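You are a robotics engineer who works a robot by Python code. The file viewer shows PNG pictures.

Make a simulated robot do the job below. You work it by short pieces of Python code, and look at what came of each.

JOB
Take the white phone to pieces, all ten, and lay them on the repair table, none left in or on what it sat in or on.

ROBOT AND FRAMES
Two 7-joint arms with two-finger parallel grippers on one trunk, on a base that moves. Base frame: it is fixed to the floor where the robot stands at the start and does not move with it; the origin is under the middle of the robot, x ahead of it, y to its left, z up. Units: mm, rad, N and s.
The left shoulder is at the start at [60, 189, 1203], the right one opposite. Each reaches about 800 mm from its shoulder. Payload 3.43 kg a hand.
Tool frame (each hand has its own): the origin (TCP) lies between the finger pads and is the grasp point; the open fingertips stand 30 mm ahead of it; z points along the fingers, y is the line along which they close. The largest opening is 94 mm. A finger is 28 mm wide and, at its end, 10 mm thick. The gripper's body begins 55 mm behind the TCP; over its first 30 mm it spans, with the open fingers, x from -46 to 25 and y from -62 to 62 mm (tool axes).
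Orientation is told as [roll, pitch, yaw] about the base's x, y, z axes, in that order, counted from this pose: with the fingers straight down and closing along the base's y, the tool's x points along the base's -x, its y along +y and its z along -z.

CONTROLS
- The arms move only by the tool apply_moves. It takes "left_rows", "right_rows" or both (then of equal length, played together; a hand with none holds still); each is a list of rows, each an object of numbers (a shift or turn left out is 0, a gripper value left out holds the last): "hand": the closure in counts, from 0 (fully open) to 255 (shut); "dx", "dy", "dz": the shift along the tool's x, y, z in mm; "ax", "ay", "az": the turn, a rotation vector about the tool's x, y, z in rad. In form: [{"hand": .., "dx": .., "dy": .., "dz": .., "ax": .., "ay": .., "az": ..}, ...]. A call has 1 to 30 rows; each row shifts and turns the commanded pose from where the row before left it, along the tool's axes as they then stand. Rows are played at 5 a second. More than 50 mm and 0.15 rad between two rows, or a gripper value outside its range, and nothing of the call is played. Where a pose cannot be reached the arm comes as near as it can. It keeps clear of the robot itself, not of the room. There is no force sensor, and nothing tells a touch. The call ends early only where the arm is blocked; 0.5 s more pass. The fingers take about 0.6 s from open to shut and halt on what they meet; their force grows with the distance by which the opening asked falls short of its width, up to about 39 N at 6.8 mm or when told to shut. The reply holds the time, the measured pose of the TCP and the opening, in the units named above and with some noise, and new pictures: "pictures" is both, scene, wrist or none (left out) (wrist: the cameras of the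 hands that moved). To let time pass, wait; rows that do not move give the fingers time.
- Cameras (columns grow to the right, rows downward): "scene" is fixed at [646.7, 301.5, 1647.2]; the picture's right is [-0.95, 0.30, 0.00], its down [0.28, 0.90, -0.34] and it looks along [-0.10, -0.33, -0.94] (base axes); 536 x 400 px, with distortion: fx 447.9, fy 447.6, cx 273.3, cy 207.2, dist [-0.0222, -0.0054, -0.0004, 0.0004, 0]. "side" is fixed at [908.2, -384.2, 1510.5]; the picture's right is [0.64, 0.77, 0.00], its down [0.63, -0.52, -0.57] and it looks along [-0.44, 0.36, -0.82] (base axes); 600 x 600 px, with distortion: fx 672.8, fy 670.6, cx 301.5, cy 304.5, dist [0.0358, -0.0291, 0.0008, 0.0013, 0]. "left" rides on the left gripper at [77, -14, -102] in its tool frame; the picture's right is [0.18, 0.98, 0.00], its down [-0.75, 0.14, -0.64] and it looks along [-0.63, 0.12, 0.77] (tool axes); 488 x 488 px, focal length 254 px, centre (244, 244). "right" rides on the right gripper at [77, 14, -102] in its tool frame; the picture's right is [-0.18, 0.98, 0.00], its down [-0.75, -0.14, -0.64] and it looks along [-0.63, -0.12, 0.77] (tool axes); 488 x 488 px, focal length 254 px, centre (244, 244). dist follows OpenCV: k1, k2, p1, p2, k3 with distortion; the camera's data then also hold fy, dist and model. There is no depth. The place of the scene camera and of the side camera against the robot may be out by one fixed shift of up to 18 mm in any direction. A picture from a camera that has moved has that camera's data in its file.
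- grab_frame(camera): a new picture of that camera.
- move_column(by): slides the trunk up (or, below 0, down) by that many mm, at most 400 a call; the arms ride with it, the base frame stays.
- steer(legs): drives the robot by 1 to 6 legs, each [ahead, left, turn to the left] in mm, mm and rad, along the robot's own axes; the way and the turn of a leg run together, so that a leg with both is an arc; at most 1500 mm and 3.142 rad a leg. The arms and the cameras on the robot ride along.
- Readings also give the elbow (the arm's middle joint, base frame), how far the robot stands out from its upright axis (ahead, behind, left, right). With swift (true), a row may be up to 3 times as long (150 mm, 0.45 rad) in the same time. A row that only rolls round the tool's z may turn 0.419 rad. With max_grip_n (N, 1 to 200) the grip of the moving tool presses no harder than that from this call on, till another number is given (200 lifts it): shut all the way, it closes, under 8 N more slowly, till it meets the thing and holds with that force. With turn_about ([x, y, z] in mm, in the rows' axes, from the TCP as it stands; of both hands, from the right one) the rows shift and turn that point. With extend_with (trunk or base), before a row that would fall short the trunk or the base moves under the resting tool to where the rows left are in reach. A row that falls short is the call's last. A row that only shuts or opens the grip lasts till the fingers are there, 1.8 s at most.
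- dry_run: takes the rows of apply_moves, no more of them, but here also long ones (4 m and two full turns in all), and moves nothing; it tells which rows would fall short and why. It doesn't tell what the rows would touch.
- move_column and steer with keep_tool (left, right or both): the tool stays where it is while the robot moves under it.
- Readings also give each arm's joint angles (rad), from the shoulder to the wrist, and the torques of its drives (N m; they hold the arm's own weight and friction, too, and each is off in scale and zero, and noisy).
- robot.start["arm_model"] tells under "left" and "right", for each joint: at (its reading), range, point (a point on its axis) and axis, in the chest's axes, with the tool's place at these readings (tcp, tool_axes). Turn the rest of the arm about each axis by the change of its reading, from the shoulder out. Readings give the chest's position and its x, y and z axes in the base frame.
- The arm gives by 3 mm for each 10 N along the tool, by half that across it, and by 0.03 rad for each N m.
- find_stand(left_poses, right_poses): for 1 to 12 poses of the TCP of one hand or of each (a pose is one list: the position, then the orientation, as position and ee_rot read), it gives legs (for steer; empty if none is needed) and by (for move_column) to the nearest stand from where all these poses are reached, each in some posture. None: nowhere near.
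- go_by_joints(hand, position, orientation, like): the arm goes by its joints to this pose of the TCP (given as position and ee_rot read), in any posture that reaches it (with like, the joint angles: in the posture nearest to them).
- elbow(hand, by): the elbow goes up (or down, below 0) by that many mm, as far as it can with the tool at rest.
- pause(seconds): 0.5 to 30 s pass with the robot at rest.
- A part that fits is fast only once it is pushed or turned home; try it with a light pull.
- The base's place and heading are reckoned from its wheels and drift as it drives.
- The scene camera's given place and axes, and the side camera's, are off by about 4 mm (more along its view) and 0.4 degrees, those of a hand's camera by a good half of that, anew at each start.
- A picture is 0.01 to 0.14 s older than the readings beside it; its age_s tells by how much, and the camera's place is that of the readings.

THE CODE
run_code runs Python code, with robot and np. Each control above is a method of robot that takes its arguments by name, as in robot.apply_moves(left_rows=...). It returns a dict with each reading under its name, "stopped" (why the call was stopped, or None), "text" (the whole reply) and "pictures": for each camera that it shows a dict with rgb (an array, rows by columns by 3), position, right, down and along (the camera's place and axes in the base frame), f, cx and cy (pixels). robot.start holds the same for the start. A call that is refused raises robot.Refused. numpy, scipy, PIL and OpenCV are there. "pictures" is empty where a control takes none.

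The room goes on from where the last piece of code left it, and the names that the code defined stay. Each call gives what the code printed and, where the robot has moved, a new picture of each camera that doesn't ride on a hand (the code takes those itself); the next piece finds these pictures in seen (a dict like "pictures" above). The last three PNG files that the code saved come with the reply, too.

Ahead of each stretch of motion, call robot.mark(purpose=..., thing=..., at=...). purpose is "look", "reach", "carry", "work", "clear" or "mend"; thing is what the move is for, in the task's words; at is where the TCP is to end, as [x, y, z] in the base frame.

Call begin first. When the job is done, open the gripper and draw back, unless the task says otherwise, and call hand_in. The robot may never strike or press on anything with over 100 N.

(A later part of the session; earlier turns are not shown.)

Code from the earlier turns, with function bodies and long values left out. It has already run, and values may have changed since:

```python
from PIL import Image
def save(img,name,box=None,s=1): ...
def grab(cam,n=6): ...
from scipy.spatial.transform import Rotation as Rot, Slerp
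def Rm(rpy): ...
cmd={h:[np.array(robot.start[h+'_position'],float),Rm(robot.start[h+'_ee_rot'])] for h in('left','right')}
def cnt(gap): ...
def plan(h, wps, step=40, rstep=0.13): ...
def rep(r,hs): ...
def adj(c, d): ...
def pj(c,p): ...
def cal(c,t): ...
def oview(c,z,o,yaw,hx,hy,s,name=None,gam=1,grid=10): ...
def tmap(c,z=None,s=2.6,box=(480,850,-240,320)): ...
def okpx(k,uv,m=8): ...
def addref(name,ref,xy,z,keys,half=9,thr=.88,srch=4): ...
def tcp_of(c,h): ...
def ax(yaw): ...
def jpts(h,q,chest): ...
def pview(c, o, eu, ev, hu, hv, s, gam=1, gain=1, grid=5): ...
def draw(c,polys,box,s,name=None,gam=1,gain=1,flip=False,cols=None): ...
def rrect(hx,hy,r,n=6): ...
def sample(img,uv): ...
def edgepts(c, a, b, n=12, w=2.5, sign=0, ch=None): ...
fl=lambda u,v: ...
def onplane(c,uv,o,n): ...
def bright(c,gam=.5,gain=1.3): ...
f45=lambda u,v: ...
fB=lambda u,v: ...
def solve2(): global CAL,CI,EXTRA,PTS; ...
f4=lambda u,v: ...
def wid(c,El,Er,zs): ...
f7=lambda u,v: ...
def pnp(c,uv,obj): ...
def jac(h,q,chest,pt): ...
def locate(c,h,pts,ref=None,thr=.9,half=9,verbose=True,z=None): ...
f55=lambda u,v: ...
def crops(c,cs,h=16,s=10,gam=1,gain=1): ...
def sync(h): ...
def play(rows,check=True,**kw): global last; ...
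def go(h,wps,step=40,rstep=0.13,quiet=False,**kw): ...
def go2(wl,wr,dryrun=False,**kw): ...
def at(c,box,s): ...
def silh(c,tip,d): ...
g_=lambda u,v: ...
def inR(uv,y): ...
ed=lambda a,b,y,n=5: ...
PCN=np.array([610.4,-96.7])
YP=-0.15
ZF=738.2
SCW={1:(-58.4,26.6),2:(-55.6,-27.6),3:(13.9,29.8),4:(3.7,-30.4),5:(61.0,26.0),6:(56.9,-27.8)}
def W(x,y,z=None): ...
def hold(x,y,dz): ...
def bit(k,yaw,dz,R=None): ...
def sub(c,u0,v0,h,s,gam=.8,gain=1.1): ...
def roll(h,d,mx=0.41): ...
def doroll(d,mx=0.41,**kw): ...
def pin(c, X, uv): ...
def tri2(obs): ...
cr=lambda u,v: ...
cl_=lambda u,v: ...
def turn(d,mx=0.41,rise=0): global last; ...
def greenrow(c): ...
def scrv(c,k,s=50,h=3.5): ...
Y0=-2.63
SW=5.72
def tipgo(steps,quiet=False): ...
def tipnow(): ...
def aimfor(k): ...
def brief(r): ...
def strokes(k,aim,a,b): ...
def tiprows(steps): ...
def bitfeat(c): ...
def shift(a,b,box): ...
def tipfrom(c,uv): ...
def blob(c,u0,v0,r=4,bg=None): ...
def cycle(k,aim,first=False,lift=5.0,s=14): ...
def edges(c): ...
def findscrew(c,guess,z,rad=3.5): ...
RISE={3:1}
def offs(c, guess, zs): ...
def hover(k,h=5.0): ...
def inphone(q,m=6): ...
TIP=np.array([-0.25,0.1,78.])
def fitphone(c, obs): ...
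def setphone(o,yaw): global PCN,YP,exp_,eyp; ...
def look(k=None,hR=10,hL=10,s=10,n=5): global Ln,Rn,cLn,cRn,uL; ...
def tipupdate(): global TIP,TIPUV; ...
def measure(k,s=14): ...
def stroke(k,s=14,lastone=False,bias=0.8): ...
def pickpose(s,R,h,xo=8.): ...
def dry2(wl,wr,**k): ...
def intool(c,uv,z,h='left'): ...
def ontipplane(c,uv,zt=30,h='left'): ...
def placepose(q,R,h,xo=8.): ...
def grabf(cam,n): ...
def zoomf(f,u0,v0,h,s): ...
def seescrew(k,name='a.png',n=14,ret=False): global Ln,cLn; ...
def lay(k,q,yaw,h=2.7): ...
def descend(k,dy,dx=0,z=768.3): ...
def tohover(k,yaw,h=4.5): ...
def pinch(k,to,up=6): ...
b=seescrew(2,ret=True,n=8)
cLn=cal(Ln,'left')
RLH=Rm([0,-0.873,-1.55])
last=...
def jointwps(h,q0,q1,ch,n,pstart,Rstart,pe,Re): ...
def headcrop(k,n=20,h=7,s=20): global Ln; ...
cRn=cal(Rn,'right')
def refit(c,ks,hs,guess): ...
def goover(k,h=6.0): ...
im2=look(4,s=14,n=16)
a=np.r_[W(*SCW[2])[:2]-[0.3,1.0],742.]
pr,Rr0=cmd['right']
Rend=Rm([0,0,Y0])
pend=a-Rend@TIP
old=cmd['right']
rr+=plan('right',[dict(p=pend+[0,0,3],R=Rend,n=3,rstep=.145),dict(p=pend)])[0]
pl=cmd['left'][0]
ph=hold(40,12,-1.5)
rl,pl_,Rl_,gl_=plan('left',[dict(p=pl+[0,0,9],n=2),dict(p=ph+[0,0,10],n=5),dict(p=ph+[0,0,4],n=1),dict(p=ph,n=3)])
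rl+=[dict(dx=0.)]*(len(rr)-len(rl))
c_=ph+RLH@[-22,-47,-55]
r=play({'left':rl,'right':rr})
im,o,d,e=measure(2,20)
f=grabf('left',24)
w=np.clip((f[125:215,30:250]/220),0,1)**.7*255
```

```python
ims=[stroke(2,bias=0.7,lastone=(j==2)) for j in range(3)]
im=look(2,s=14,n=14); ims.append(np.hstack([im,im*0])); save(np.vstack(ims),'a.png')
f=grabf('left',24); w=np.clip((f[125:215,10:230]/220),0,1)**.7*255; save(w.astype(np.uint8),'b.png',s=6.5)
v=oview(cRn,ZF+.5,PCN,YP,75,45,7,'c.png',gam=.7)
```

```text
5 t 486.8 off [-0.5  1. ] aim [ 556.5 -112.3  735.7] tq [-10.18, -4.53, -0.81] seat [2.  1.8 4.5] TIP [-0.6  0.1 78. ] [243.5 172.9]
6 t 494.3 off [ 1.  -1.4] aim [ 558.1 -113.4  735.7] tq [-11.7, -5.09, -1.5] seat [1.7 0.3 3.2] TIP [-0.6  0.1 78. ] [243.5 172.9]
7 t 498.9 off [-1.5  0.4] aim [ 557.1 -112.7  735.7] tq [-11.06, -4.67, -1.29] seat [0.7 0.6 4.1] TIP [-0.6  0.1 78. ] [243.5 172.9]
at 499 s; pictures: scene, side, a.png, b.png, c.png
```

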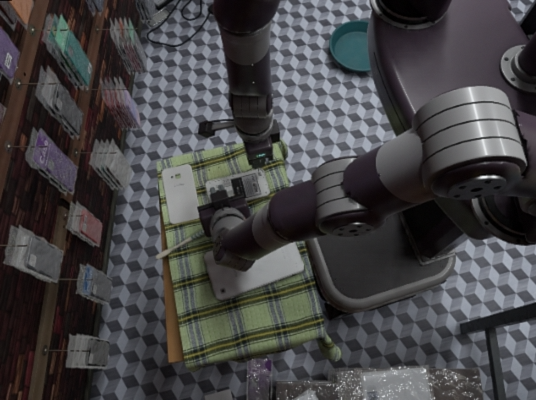

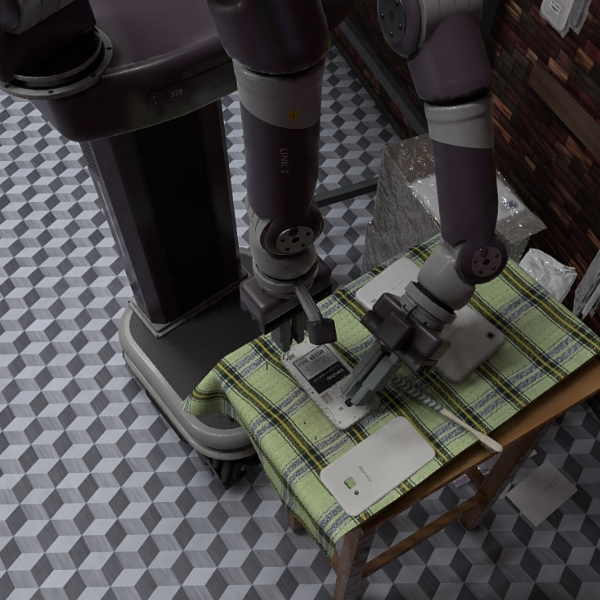

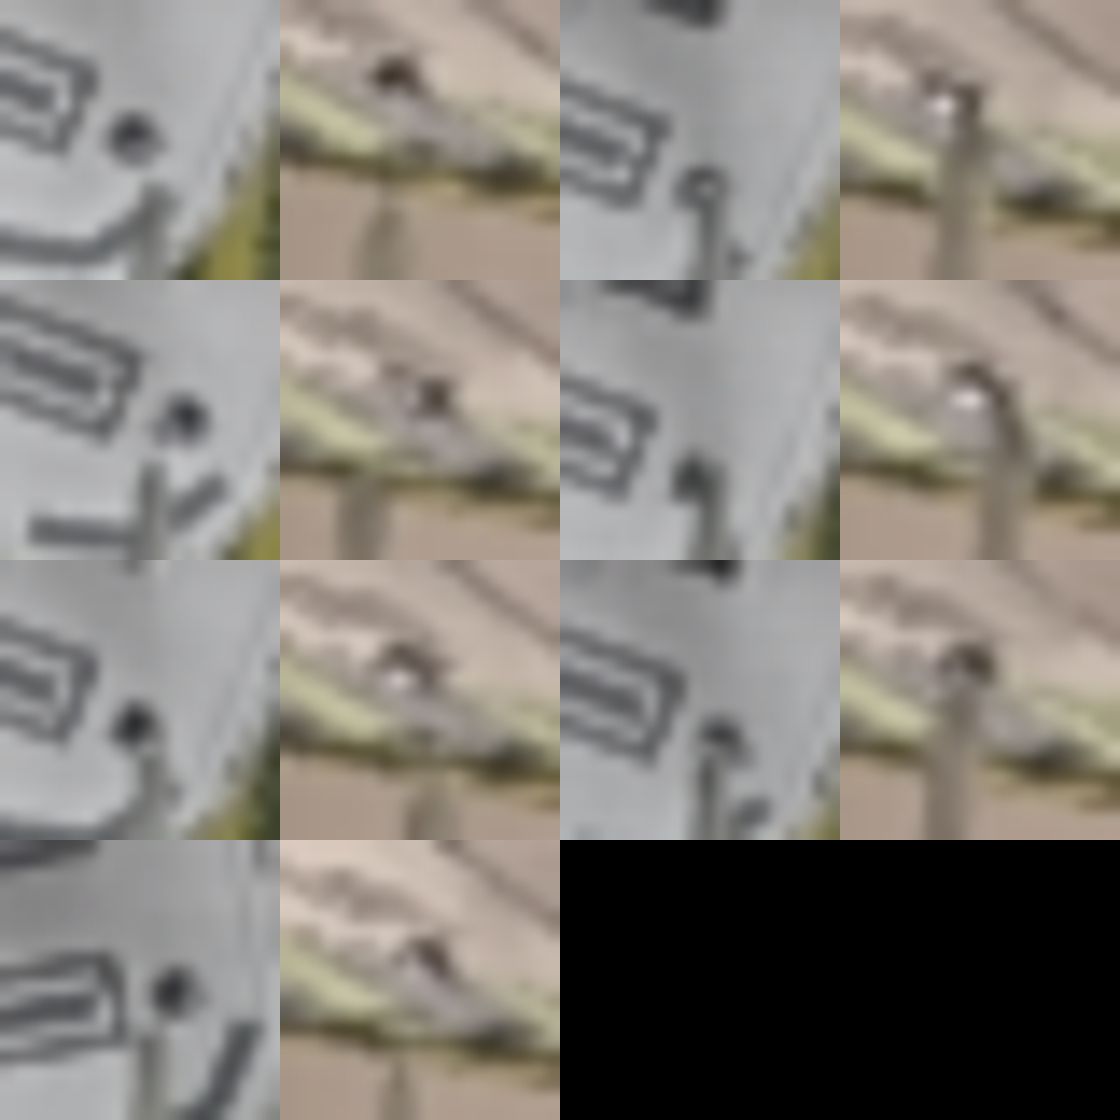

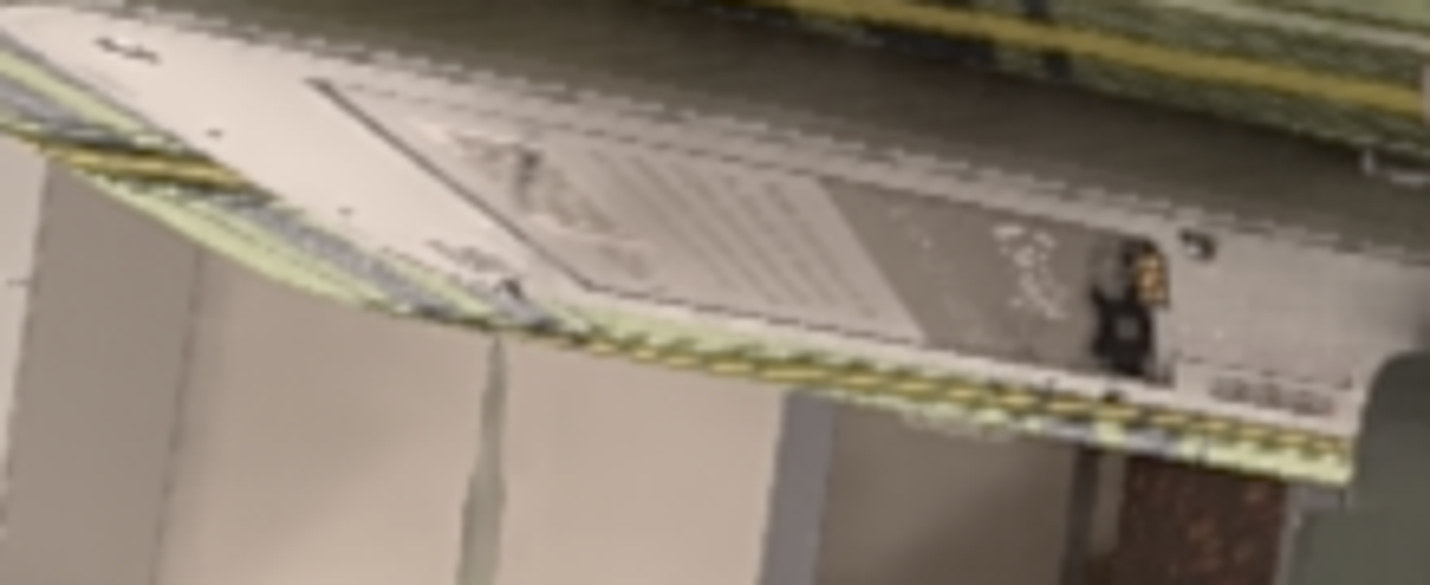

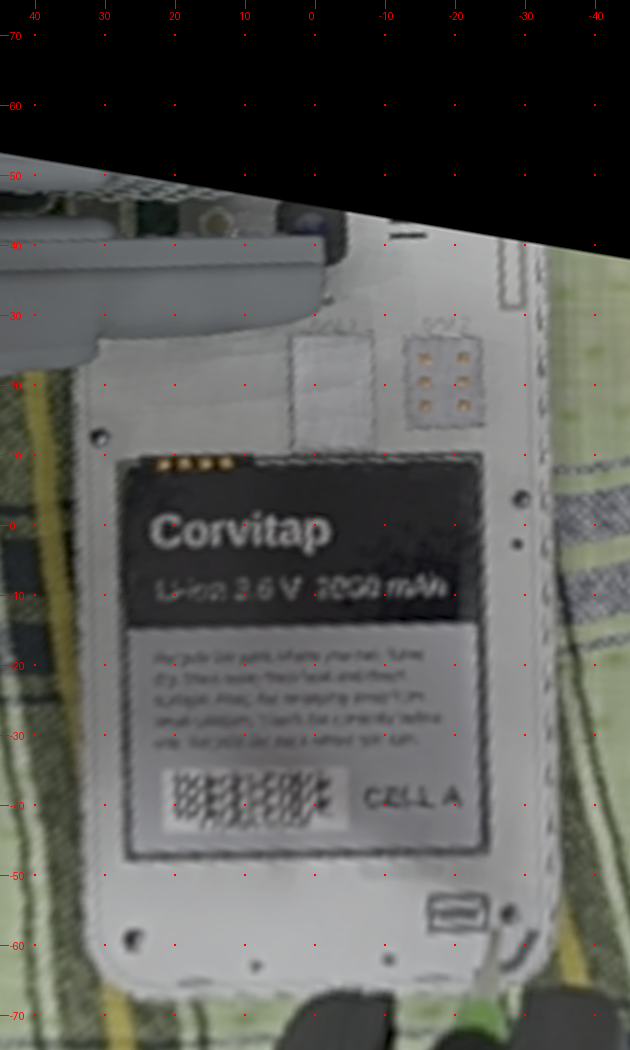

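```python
refit(cRn,(3,4,1,2),(1.4,1.2,0,1.4),[(12.6,30.8),(3.7,-29.5),(-59.3,26),(-55.6,-27.6)])
print(last['right_joint angles'],last['left_joint angles'],last['chest position'])
LOFF=np.array([-0.8,-0.8,0])
pl=cmd['left'][0]; R3=Rm([0,0,-1.64]); p3=pickpose(W(*SCW[3])+LOFF,R3,5.1)
wl=[dict(p=pl+[0,0,12],n=3),dict(p=p3+[0,0,9],R=R3,g=cnt(8)),dict(p=p3,n=2)]
wr=[dict(p=cmd['right'][0]+[5,-10,10]),dict(p=[670,-290,830],R=Rm([0,0,2.4]),rstep=.14)]
print(dry2(wl,wr))
```

```text
centre [613.5 -87.8] yaw -0.045 res [[-0.2, -0.2], [-0.0, 0.0], [0.0, 0.0], [0.2, 0.1]]
[-0.25, 0.773, 0.539, 1.829, -0.963, 0.0, -1.88] [-0.243, 1.115, 1.152, 0.361, 1.388, 0.857, -2.471] [199.1, 0.1, 1177.4]
(12, 'every row is in reach')
at 499 s; pictures: scene, side
```

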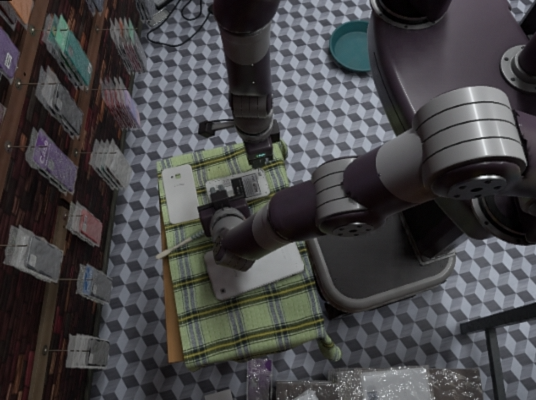

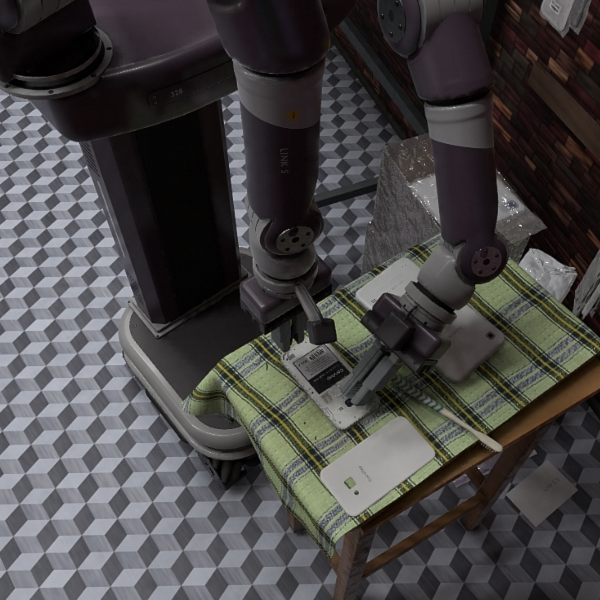

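```python
robot.mark(purpose="reach",thing="screw 3",at=[float(v) for v in p3-[0,0,5]])
r=go2(wl,wr); print(r['left_joint angles'],r['right_joint angles'],r['chest position'])
seescrew(3); v=oview(cLn,ZF+1.2,PCN,YP,75,45,7,'b.png',gam=.7)
```

```text
left pos [629.1, -68.5, 773.8] rot [0.003, -0.004, -1.643] gap 7.5 | cmd [627.4 -67.4 773.3] [ 0.    0.   -1.64] 233 | tq [-0.18, -16.71, -9.26, -2.59, -0.09, -0.08, -0.04]
right pos [671.3, -288.6, 833.5] rot [-0.001, -0.005, 2.404] gap 11.0 | cmd [ 670. -290.  830.] [0.  0.  2.4] 255 | tq [-0.06, -15.18, -7.13, -3.23, 0.01, 0.0, 0.01]
t 503.2 stopped None
[-0.607, 1.052, 0.653, 0.949, 0.002, 0.48, -1.038] [0.241, 1.248, -0.241, 1.808, 0.003, 0.328, -2.644] [200.4, -2.3, 1178.5]
tcp [628.5 -68.1 771.6]
at 503 s; pictures: scene, side, a.png, b.png
```

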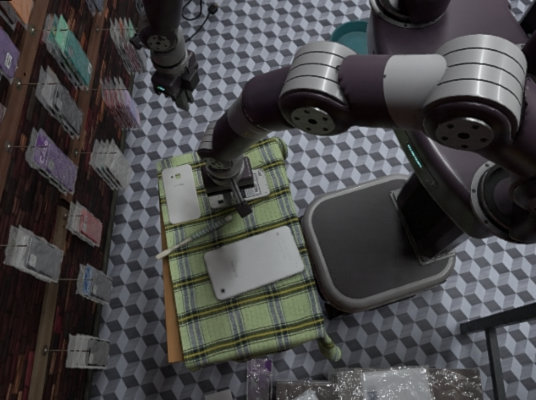

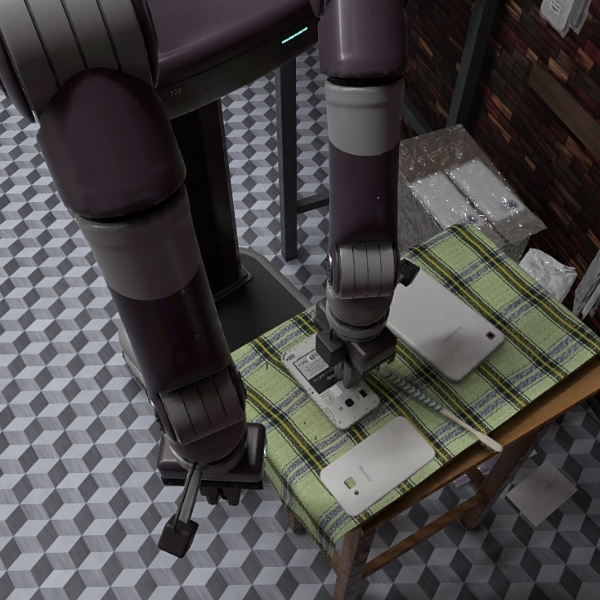

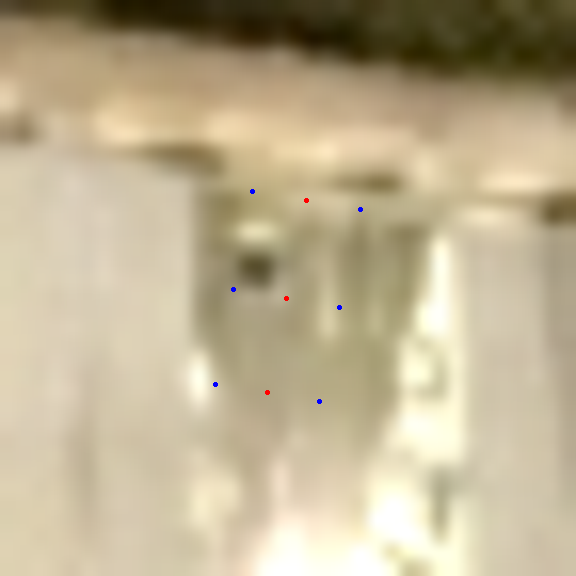

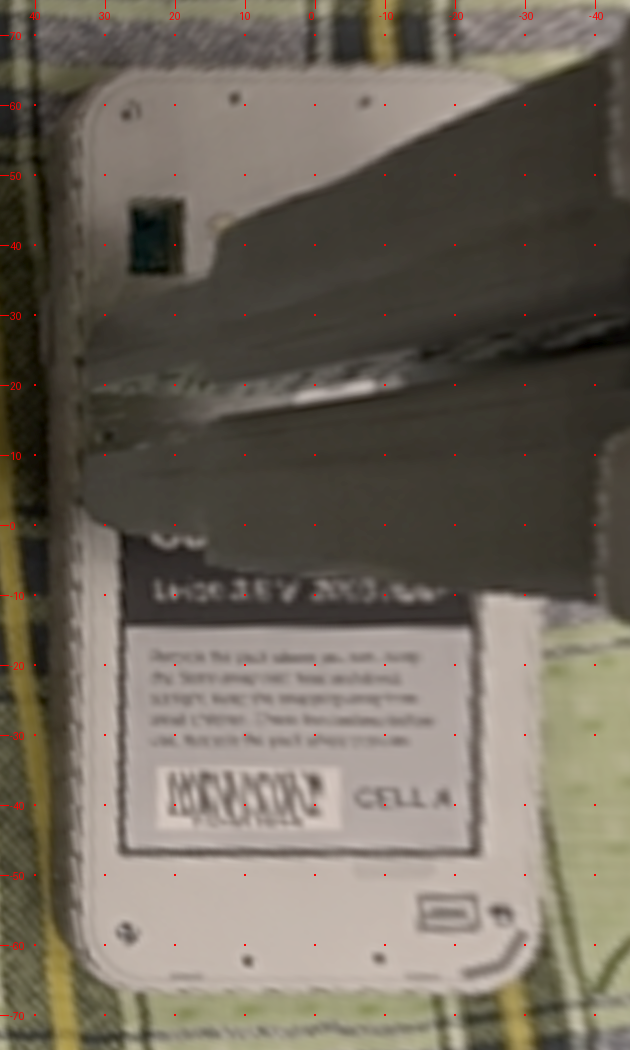

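```python
descend(3,-1.3,1.2,768.1)
```

```text
left pos [627.9, -66.0, 768.7] rot [0.003, -0.003, -1.643] gap 7.5 | cmd [626.2 -66.1 768.1] [ 0.    0.   -1.64] 233 | tq [0.28, -15.28, -8.15, -2.15, -0.07, -0.06, -0.08]
t 504.1 stopped None
tcp [626.1 -67.  770. ]
at 504 s; pictures: scene, side, a.png
```

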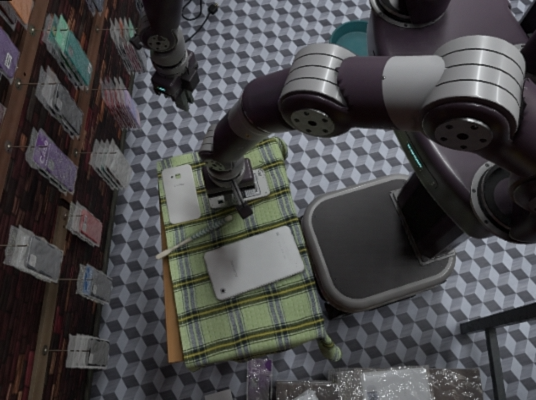

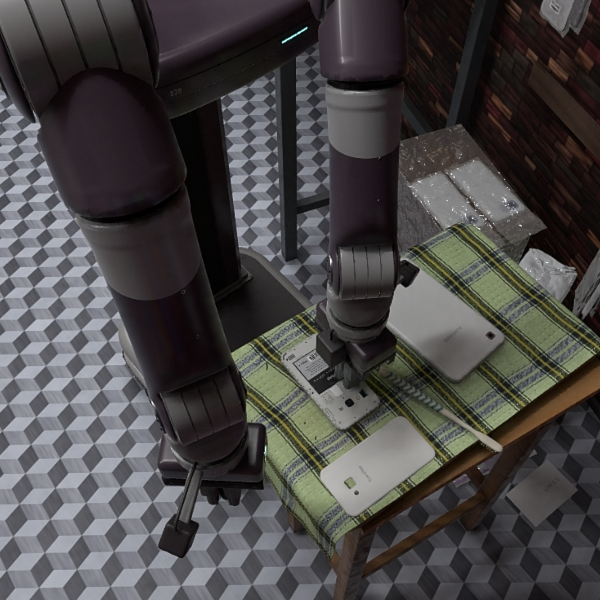

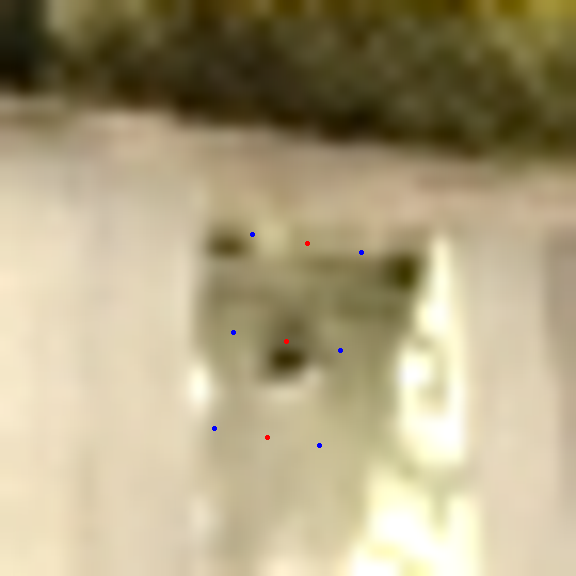

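```python
r=pinch(3,(575,-22),6.5)
```

```text
left pos [628.4, -65.9, 768.7] rot [0.0, -0.003, -1.644] gap 1.7 | cmd [626.2 -66.1 768.1] [ 0.    0.   -1.64] 255 | tq [-0.5, -15.15, -8.26, -2.16, -0.05, -0.09, 0.01]
t 505.1 stopped None
tcp [628.3 -66.4 767.8]
left pos [626.5, -66.2, 773.8] rot [-0.002, -0.001, -1.644] gap 1.8 | cmd [626.2 -66.1 774.6] [ 0.    0.   -1.64] 255 | tq [0.0, -17.15, -9.32, -2.45, -0.06, -0.02, 0.01]
t 506.1 stopped None
tcp [626.3 -67.9 773.5]
at 507 s; pictures: scene, side, a.png
```

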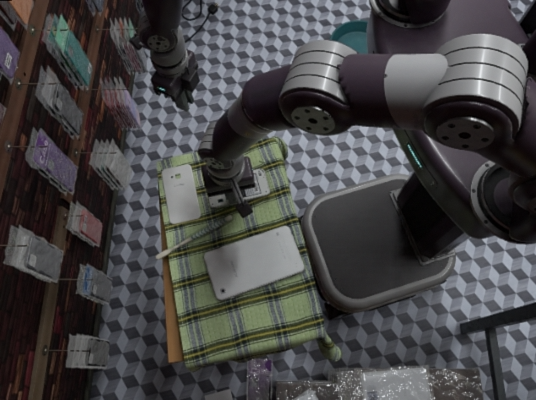

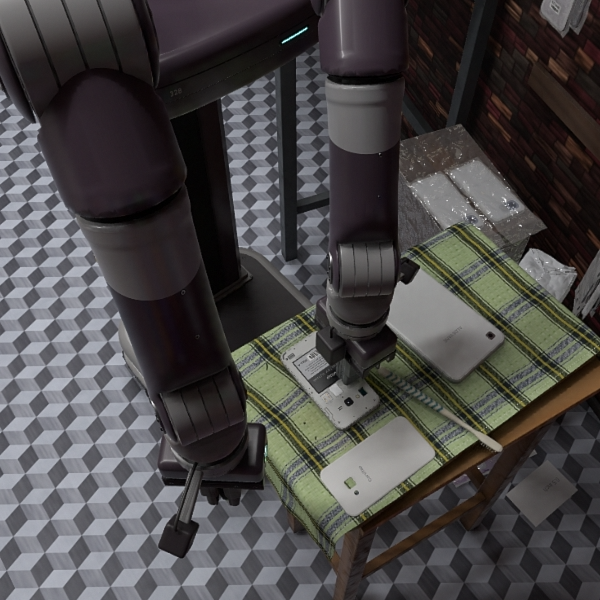

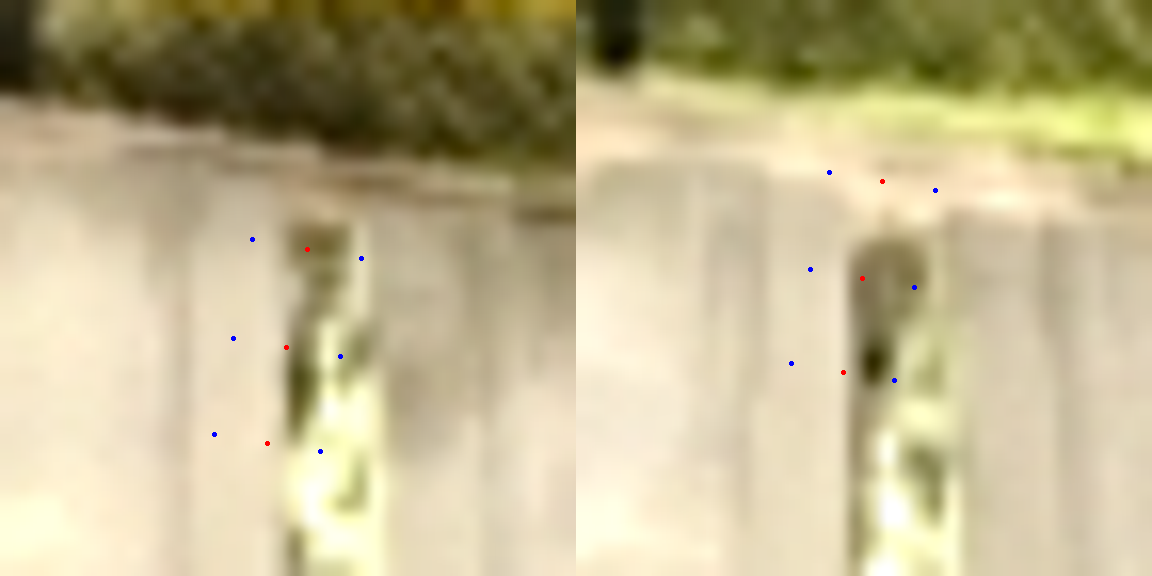

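```python
Ln=grab('left',16); cLn=cal(Ln,'left'); Rn=grab('right',20); cRn=cal(Rn,'right'); S=grab('side',16)
save(bright(Ln,.7,1.2),'a.png',box=(90,140,350,280),s=5.5)
save(bright(Rn,.7,1.2),'b.png',s=2)
save(bright(S,.7,1.2),'c.png',box=(270,325,400,445),s=8)
```

```text
at 507 s; pictures: a.png, b.png, c.png
```

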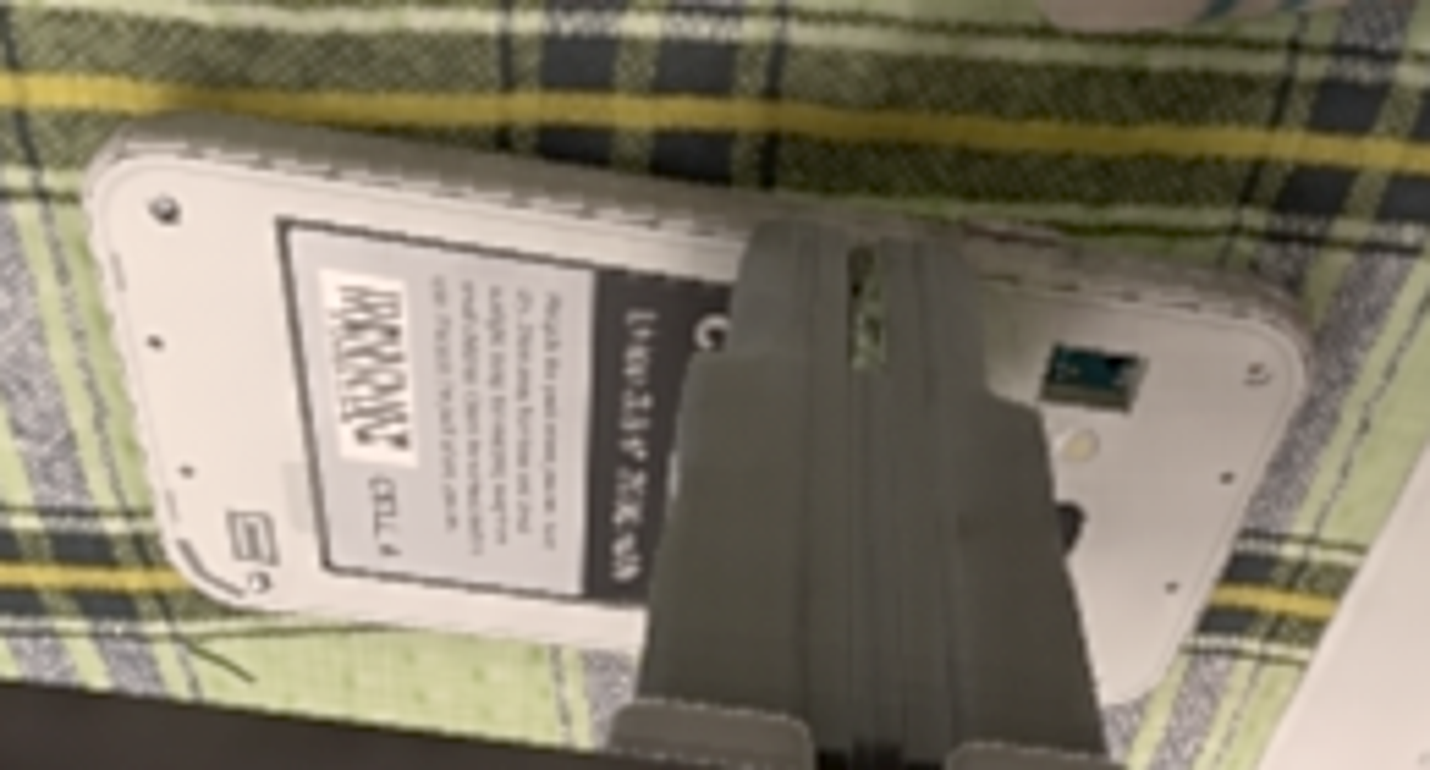

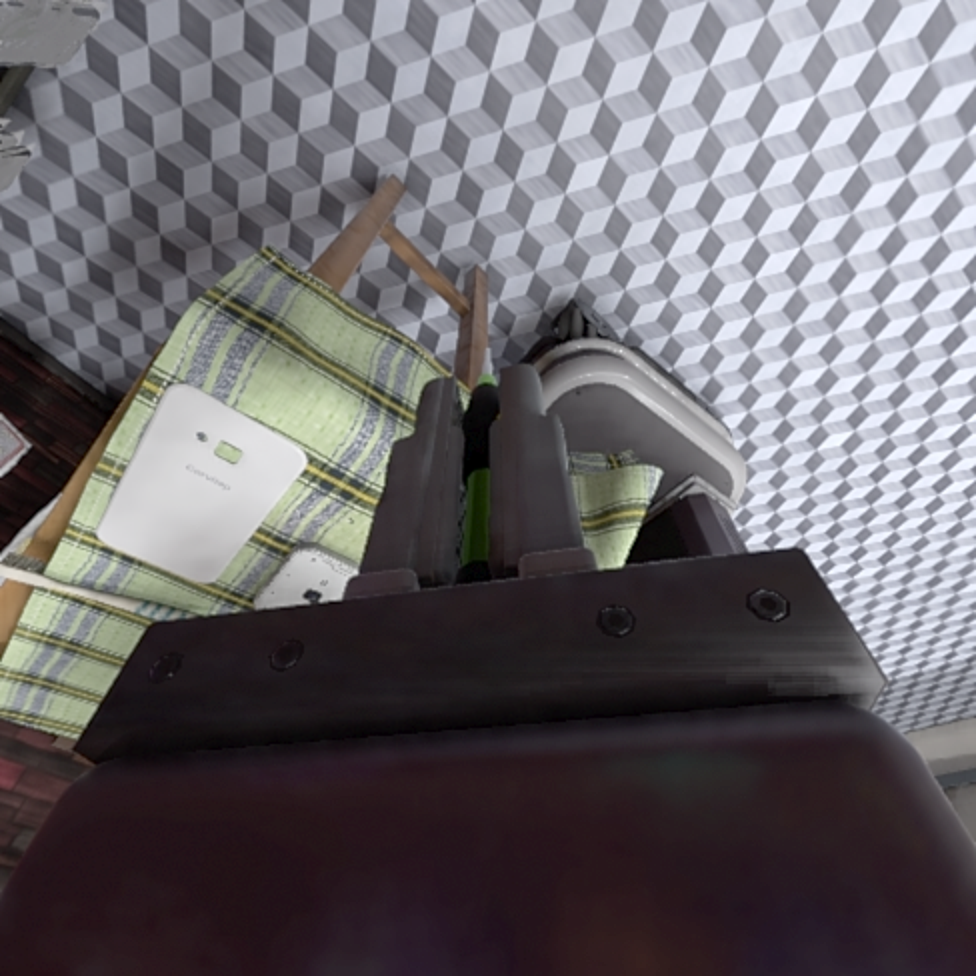

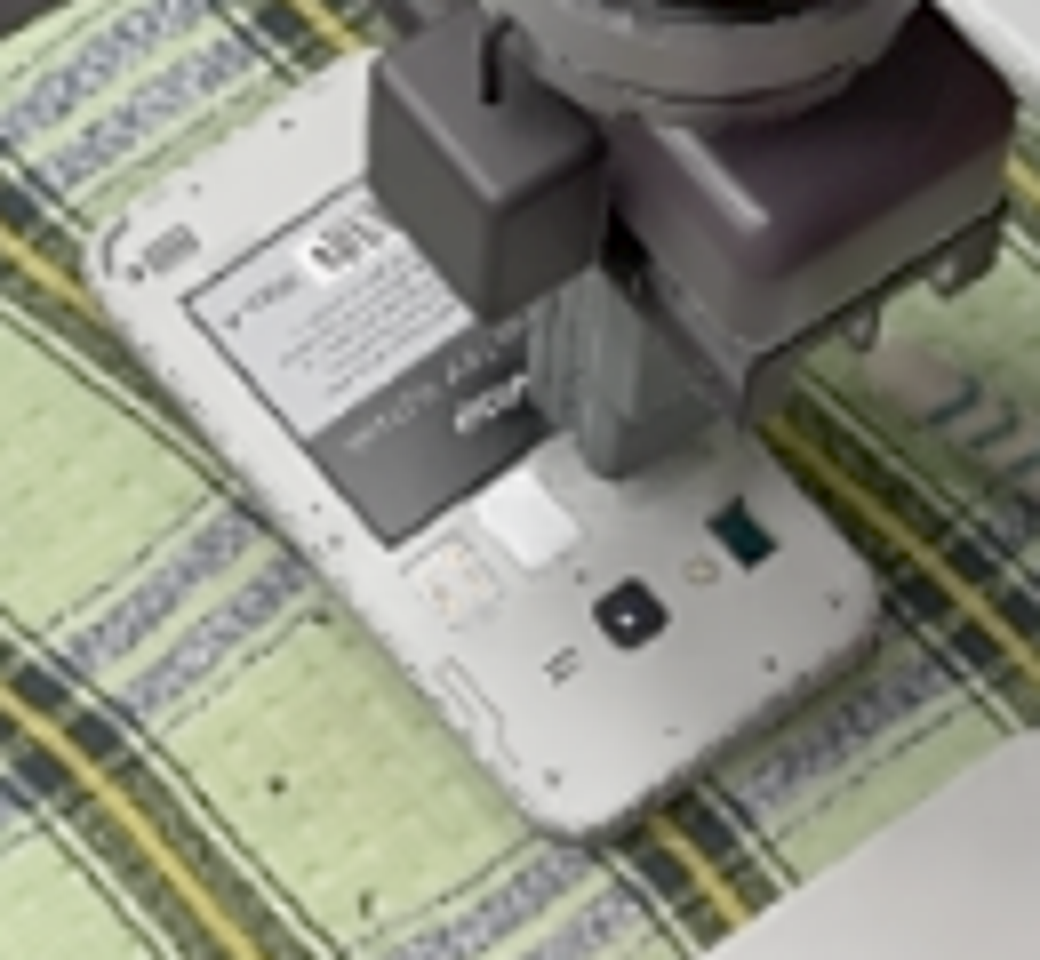

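```python
p,R=cmd['left']; SP=np.array([7.8,0.,30.])
robot.mark(purpose="work",thing="turn screw 3 out with the fingers",at=[float(p[0]),float(p[1]),771.])
r=go('left',[dict(p=np.r_[p[:2],770.8],n=2)])
Lq0=grab('left',8); S0=grab('side',8)
def lturn(d,mx=0.41):
    p,R=cmd['left']; rows=roll('left',d,mx); ta=[float(v) for v in SP]
    tx=robot.dry_run(left_rows=rows,turn_about=ta)['text']; assert 'every row' in tx,tx
    r=play({'left':rows},check=False,turn_about=ta); R2_=R@Rot.from_rotvec([0,0,-d]).as_matrix(); cmd['left']=[p+R@SP-R2_@SP,R2_]; rep(r,['left']); return r
lturn(0.16,0.08)
Lq1=grab('left',8); S1=grab('side',8)
save(np.vstack([np.array(Image.fromarray(bright(c,.7,1.2)).crop((90,130,350,270)).resize((1040,560),Image.BICUBIC)) for c in (Lq0,Lq1)]),'a.png')
save(np.hstack([np.array(Image.fromarray(bright(c,.7,1.2)).crop((270,325,400,445)).resize((650,600),Image.BICUBIC)) for c in (S0,S1)]),'b.png')
```

```text
left pos [627.6, -66.9, 771.3] rot [-0.002, -0.001, -1.644] gap 1.8 | cmd [626.2 -66.1 770.8] [ 0.    0.   -1.64] 255 | tq [0.2, -16.85, -9.36, -2.75, 0.01, -0.14, -0.11]
t 507.5 stopped None
left pos [628.6, -66.0, 770.7] rot [0.005, 0.0, -1.49] gap 1.8 | cmd [627.4 -66.1 770.8] [ 0.    0.   -1.48] 255 | tq [0.12, -17.12, -9.55, -2.69, -0.05, -0.08, -0.07]
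t 508.2 stopped None
at 508 s; pictures: scene, side, a.png, b.png
```

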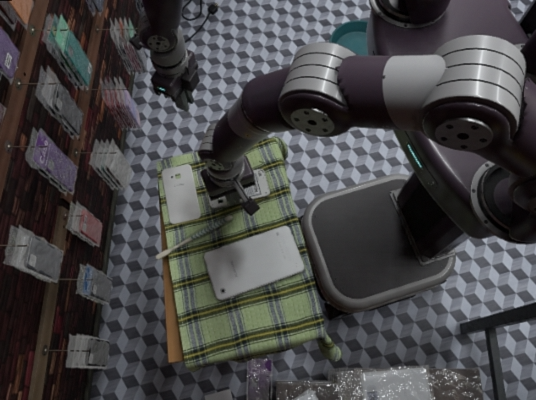

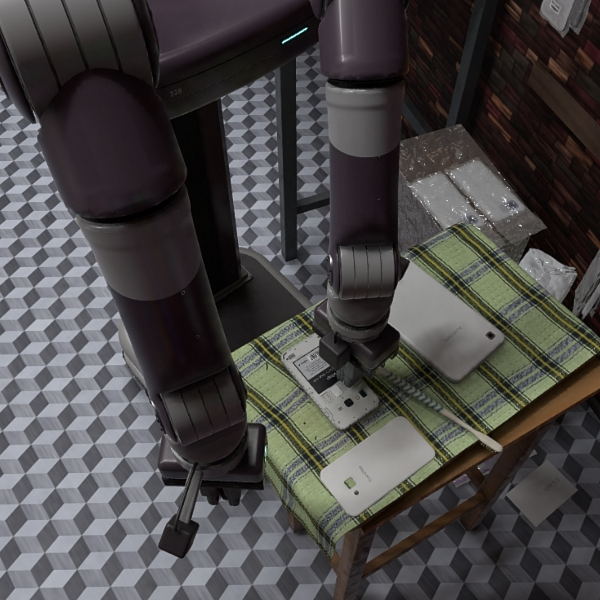

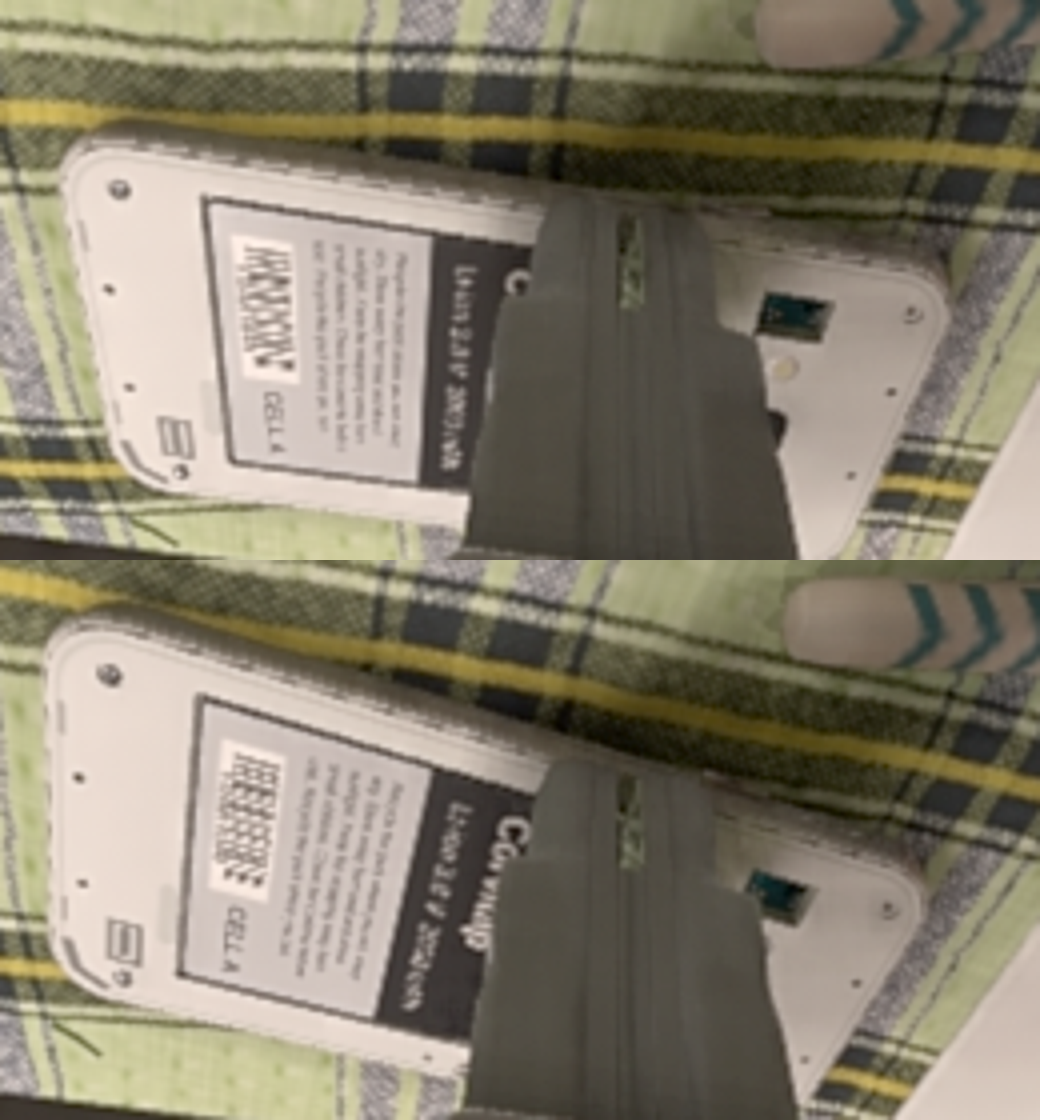

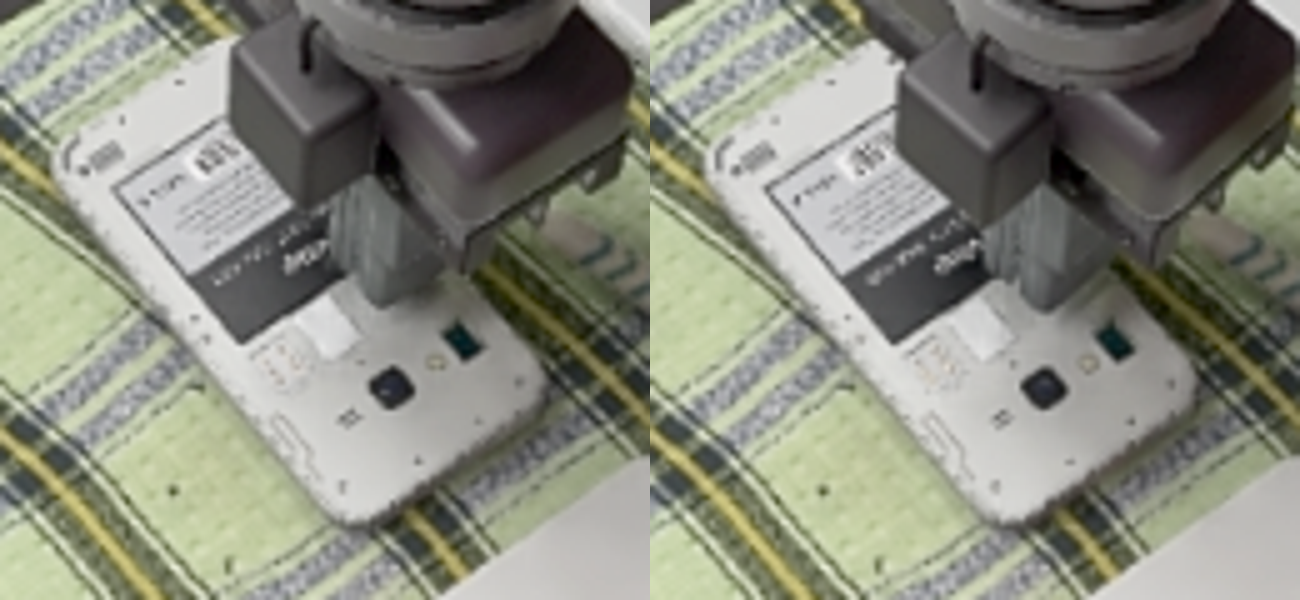

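```python
a=seescrew(3,ret=True,n=10)
r=lturn(3.5,0.35); print(r['left_joint angles'])
b=seescrew(3,ret=True,n=10); save(np.hstack([a,b]),'a.png')
Ln=grab('left',12); save(bright(Ln,.7,1.2),'b.png',box=(0,0,488,300),s=3)
```

```text
tcp [628.  -66.7 770.2]
Traceback (most recent call last):
  File "code169", line 2, in <module>
    r=lturn(3.5,0.35); print(r['left_joint angles'])
  File "code168", line 8, in lturn
    r=play({'left':rows},check=False,turn_about=ta); R2_=R@Rot.from_rotvec([0,0,-d]).as_matrix(); cmd['left']=[p+R@SP-R2_@SP,R2_]; rep(r,['left']); return r
  File "code51", line 9, in play
    r=robot.apply_moves(**{h+'_rows':v[i:i+30] for h,v in rows.items()},**kw); last=r
Refused: row 1 steps farther than a row can; nothing moved
at 508 s; pictures: scene, side
```

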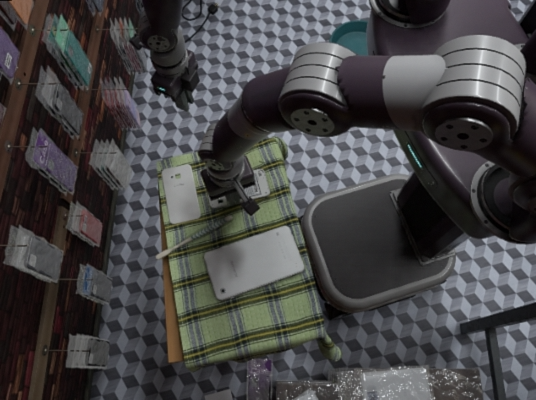

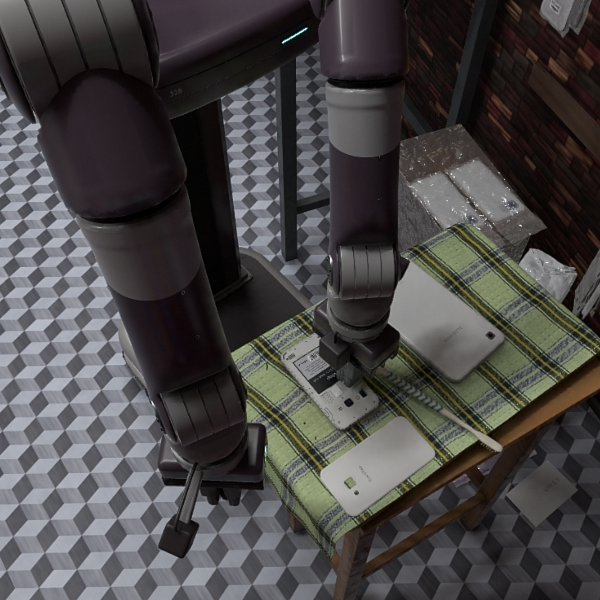

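```python
r=lturn(1.75,0.147); print(r['left_joint angles'])
b=seescrew(3,ret=True,n=10); save(np.hstack([a,b]),'a.png')
Ln=grab('left',12); cLn=cal(Ln,'left'); save(bright(Ln,.7,1.2),'b.png',box=(0,0,488,300),s=3)
```

```text
left pos [636.0, -55.4, 771.7] rot [-0.002, -0.003, 0.265] gap 1.8 | cmd [634.2 -56.3 770.8] [0.   0.   0.27] 255 | tq [0.37, -16.61, -9.29, -2.36, 0.0, -0.09, -0.06]
t 511.1 stopped None
[-0.578, 1.066, 0.637, 0.958, -0.002, 0.475, 0.84]
tcp [635.6 -56.7 769.6]
at 511 s; pictures: scene, side, a.png, b.png
```

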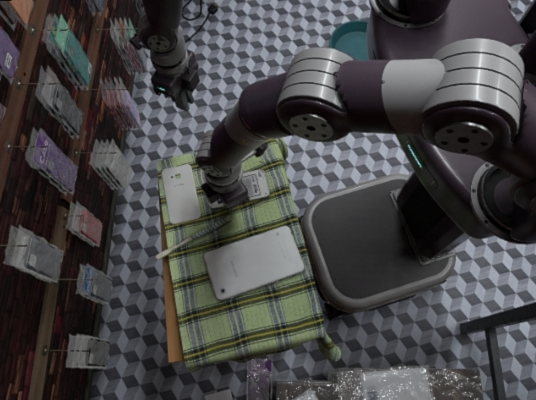

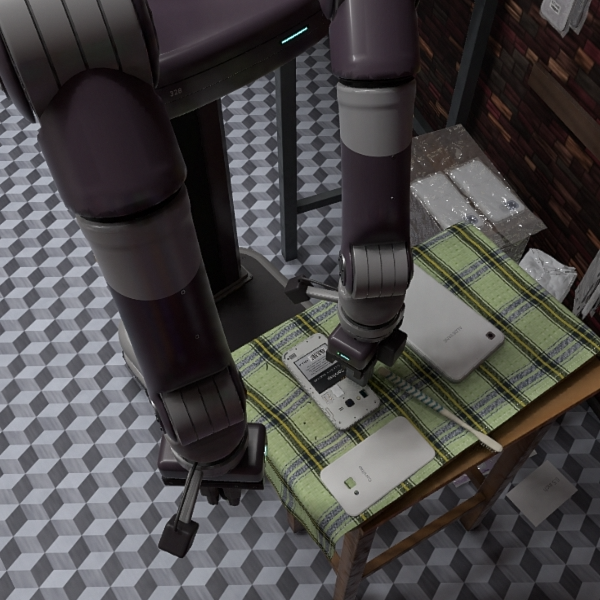

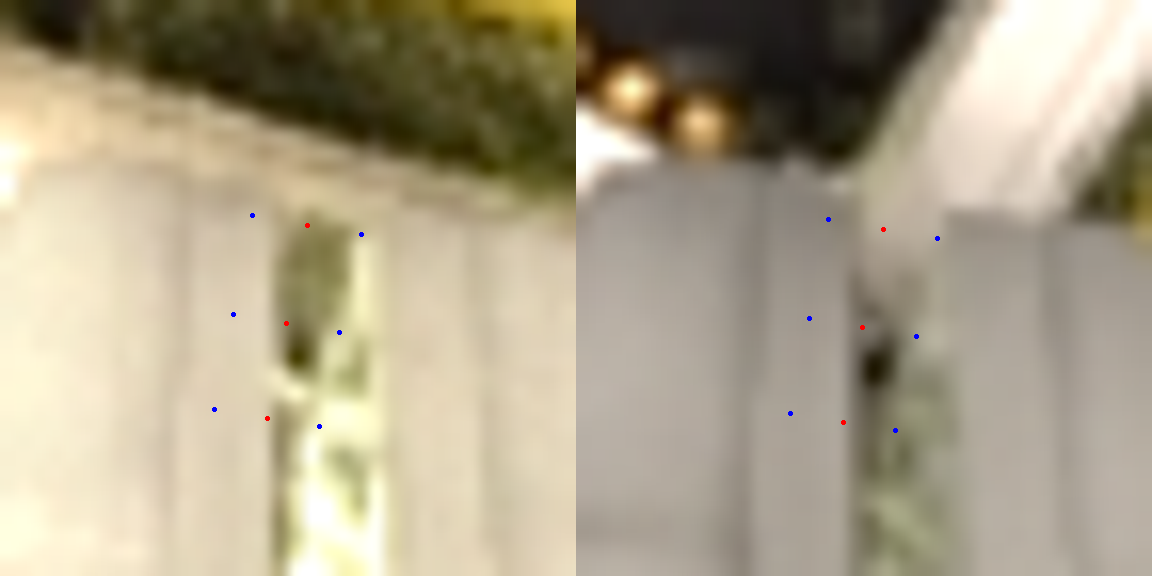

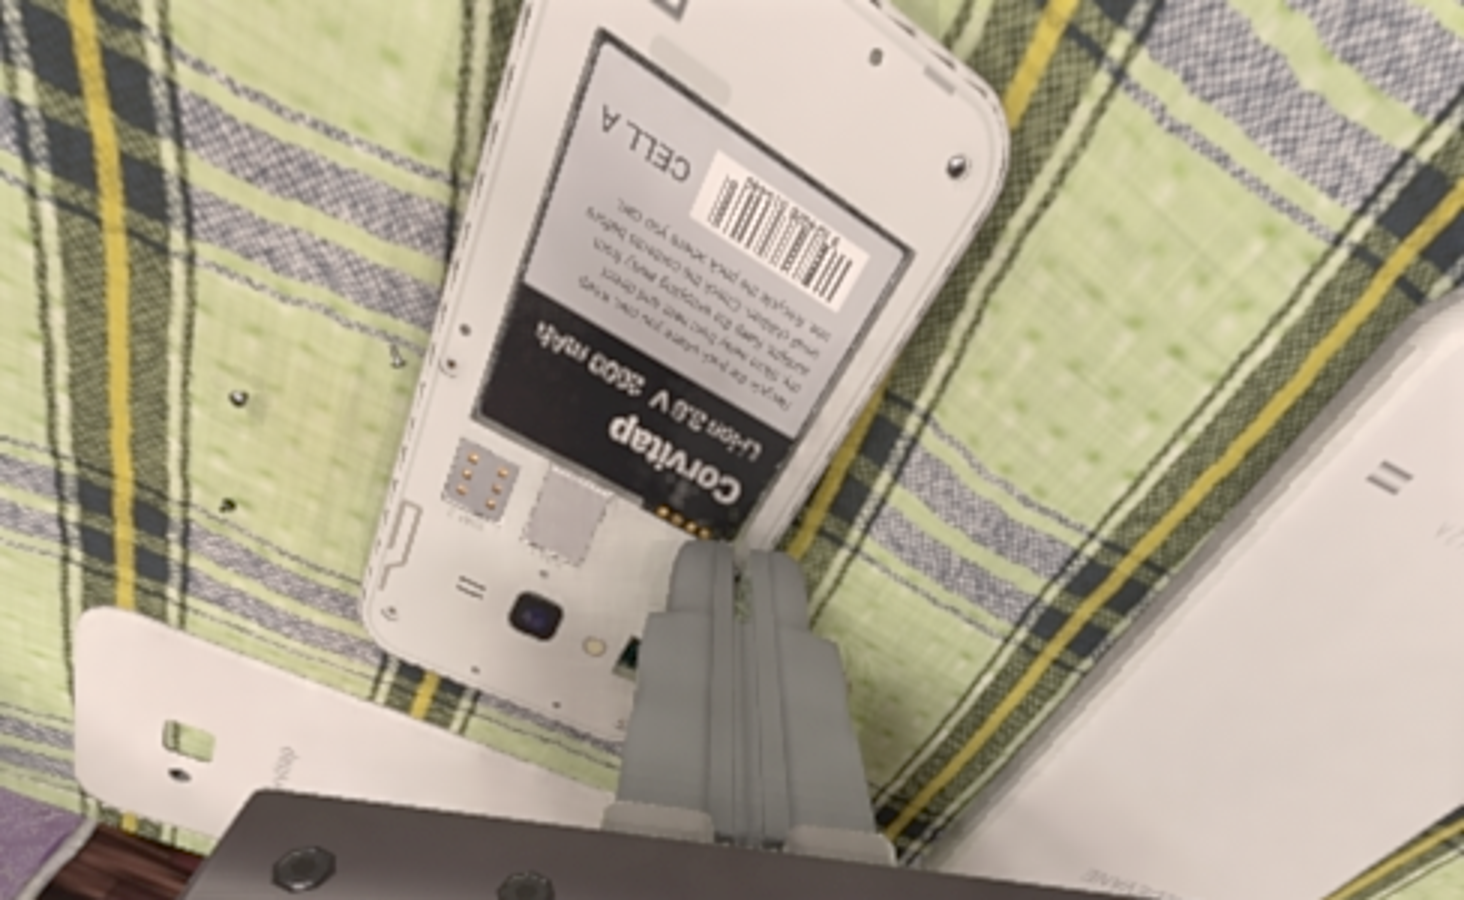

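```python
r=lturn(1.75,0.147); print(r['left_joint angles'])
Lq0=grab('left',10)
p,R=cmd['left']; r=go('left',[dict(p=p+[0,0,4],n=2)])
Lq1=grab('left',10)
save(np.vstack([np.array(Image.fromarray(bright(c,.7,1.2)).crop((150,110,350,230)).resize((1000,600),Image.BICUBIC)) for c in (Lq0,Lq1)]),'a.png')
```

```text
left pos [625.4, -52.2, 772.1] rot [-0.003, 0.001, 2.017] gap 1.8 | cmd [623.3 -51.3 770.8] [0.   0.   2.02] 255 | tq [-0.29, -16.6, -8.72, -2.21, -0.13, -0.05, -0.04]
t 513.8 stopped None
[-0.585, 1.028, 0.665, 1.012, -0.005, 0.431, 2.602]
left pos [625.2, -52.4, 774.7] rot [-0.003, 0.001, 2.015] gap 1.8 | cmd [623.3 -51.3 774.8] [0.   0.   2.02] 255 | tq [-0.26, -16.56, -9.0, -2.33, -0.08, -0.09, -0.05]
t 514.8 stopped None
at 515 s; pictures: scene, side, a.png
```

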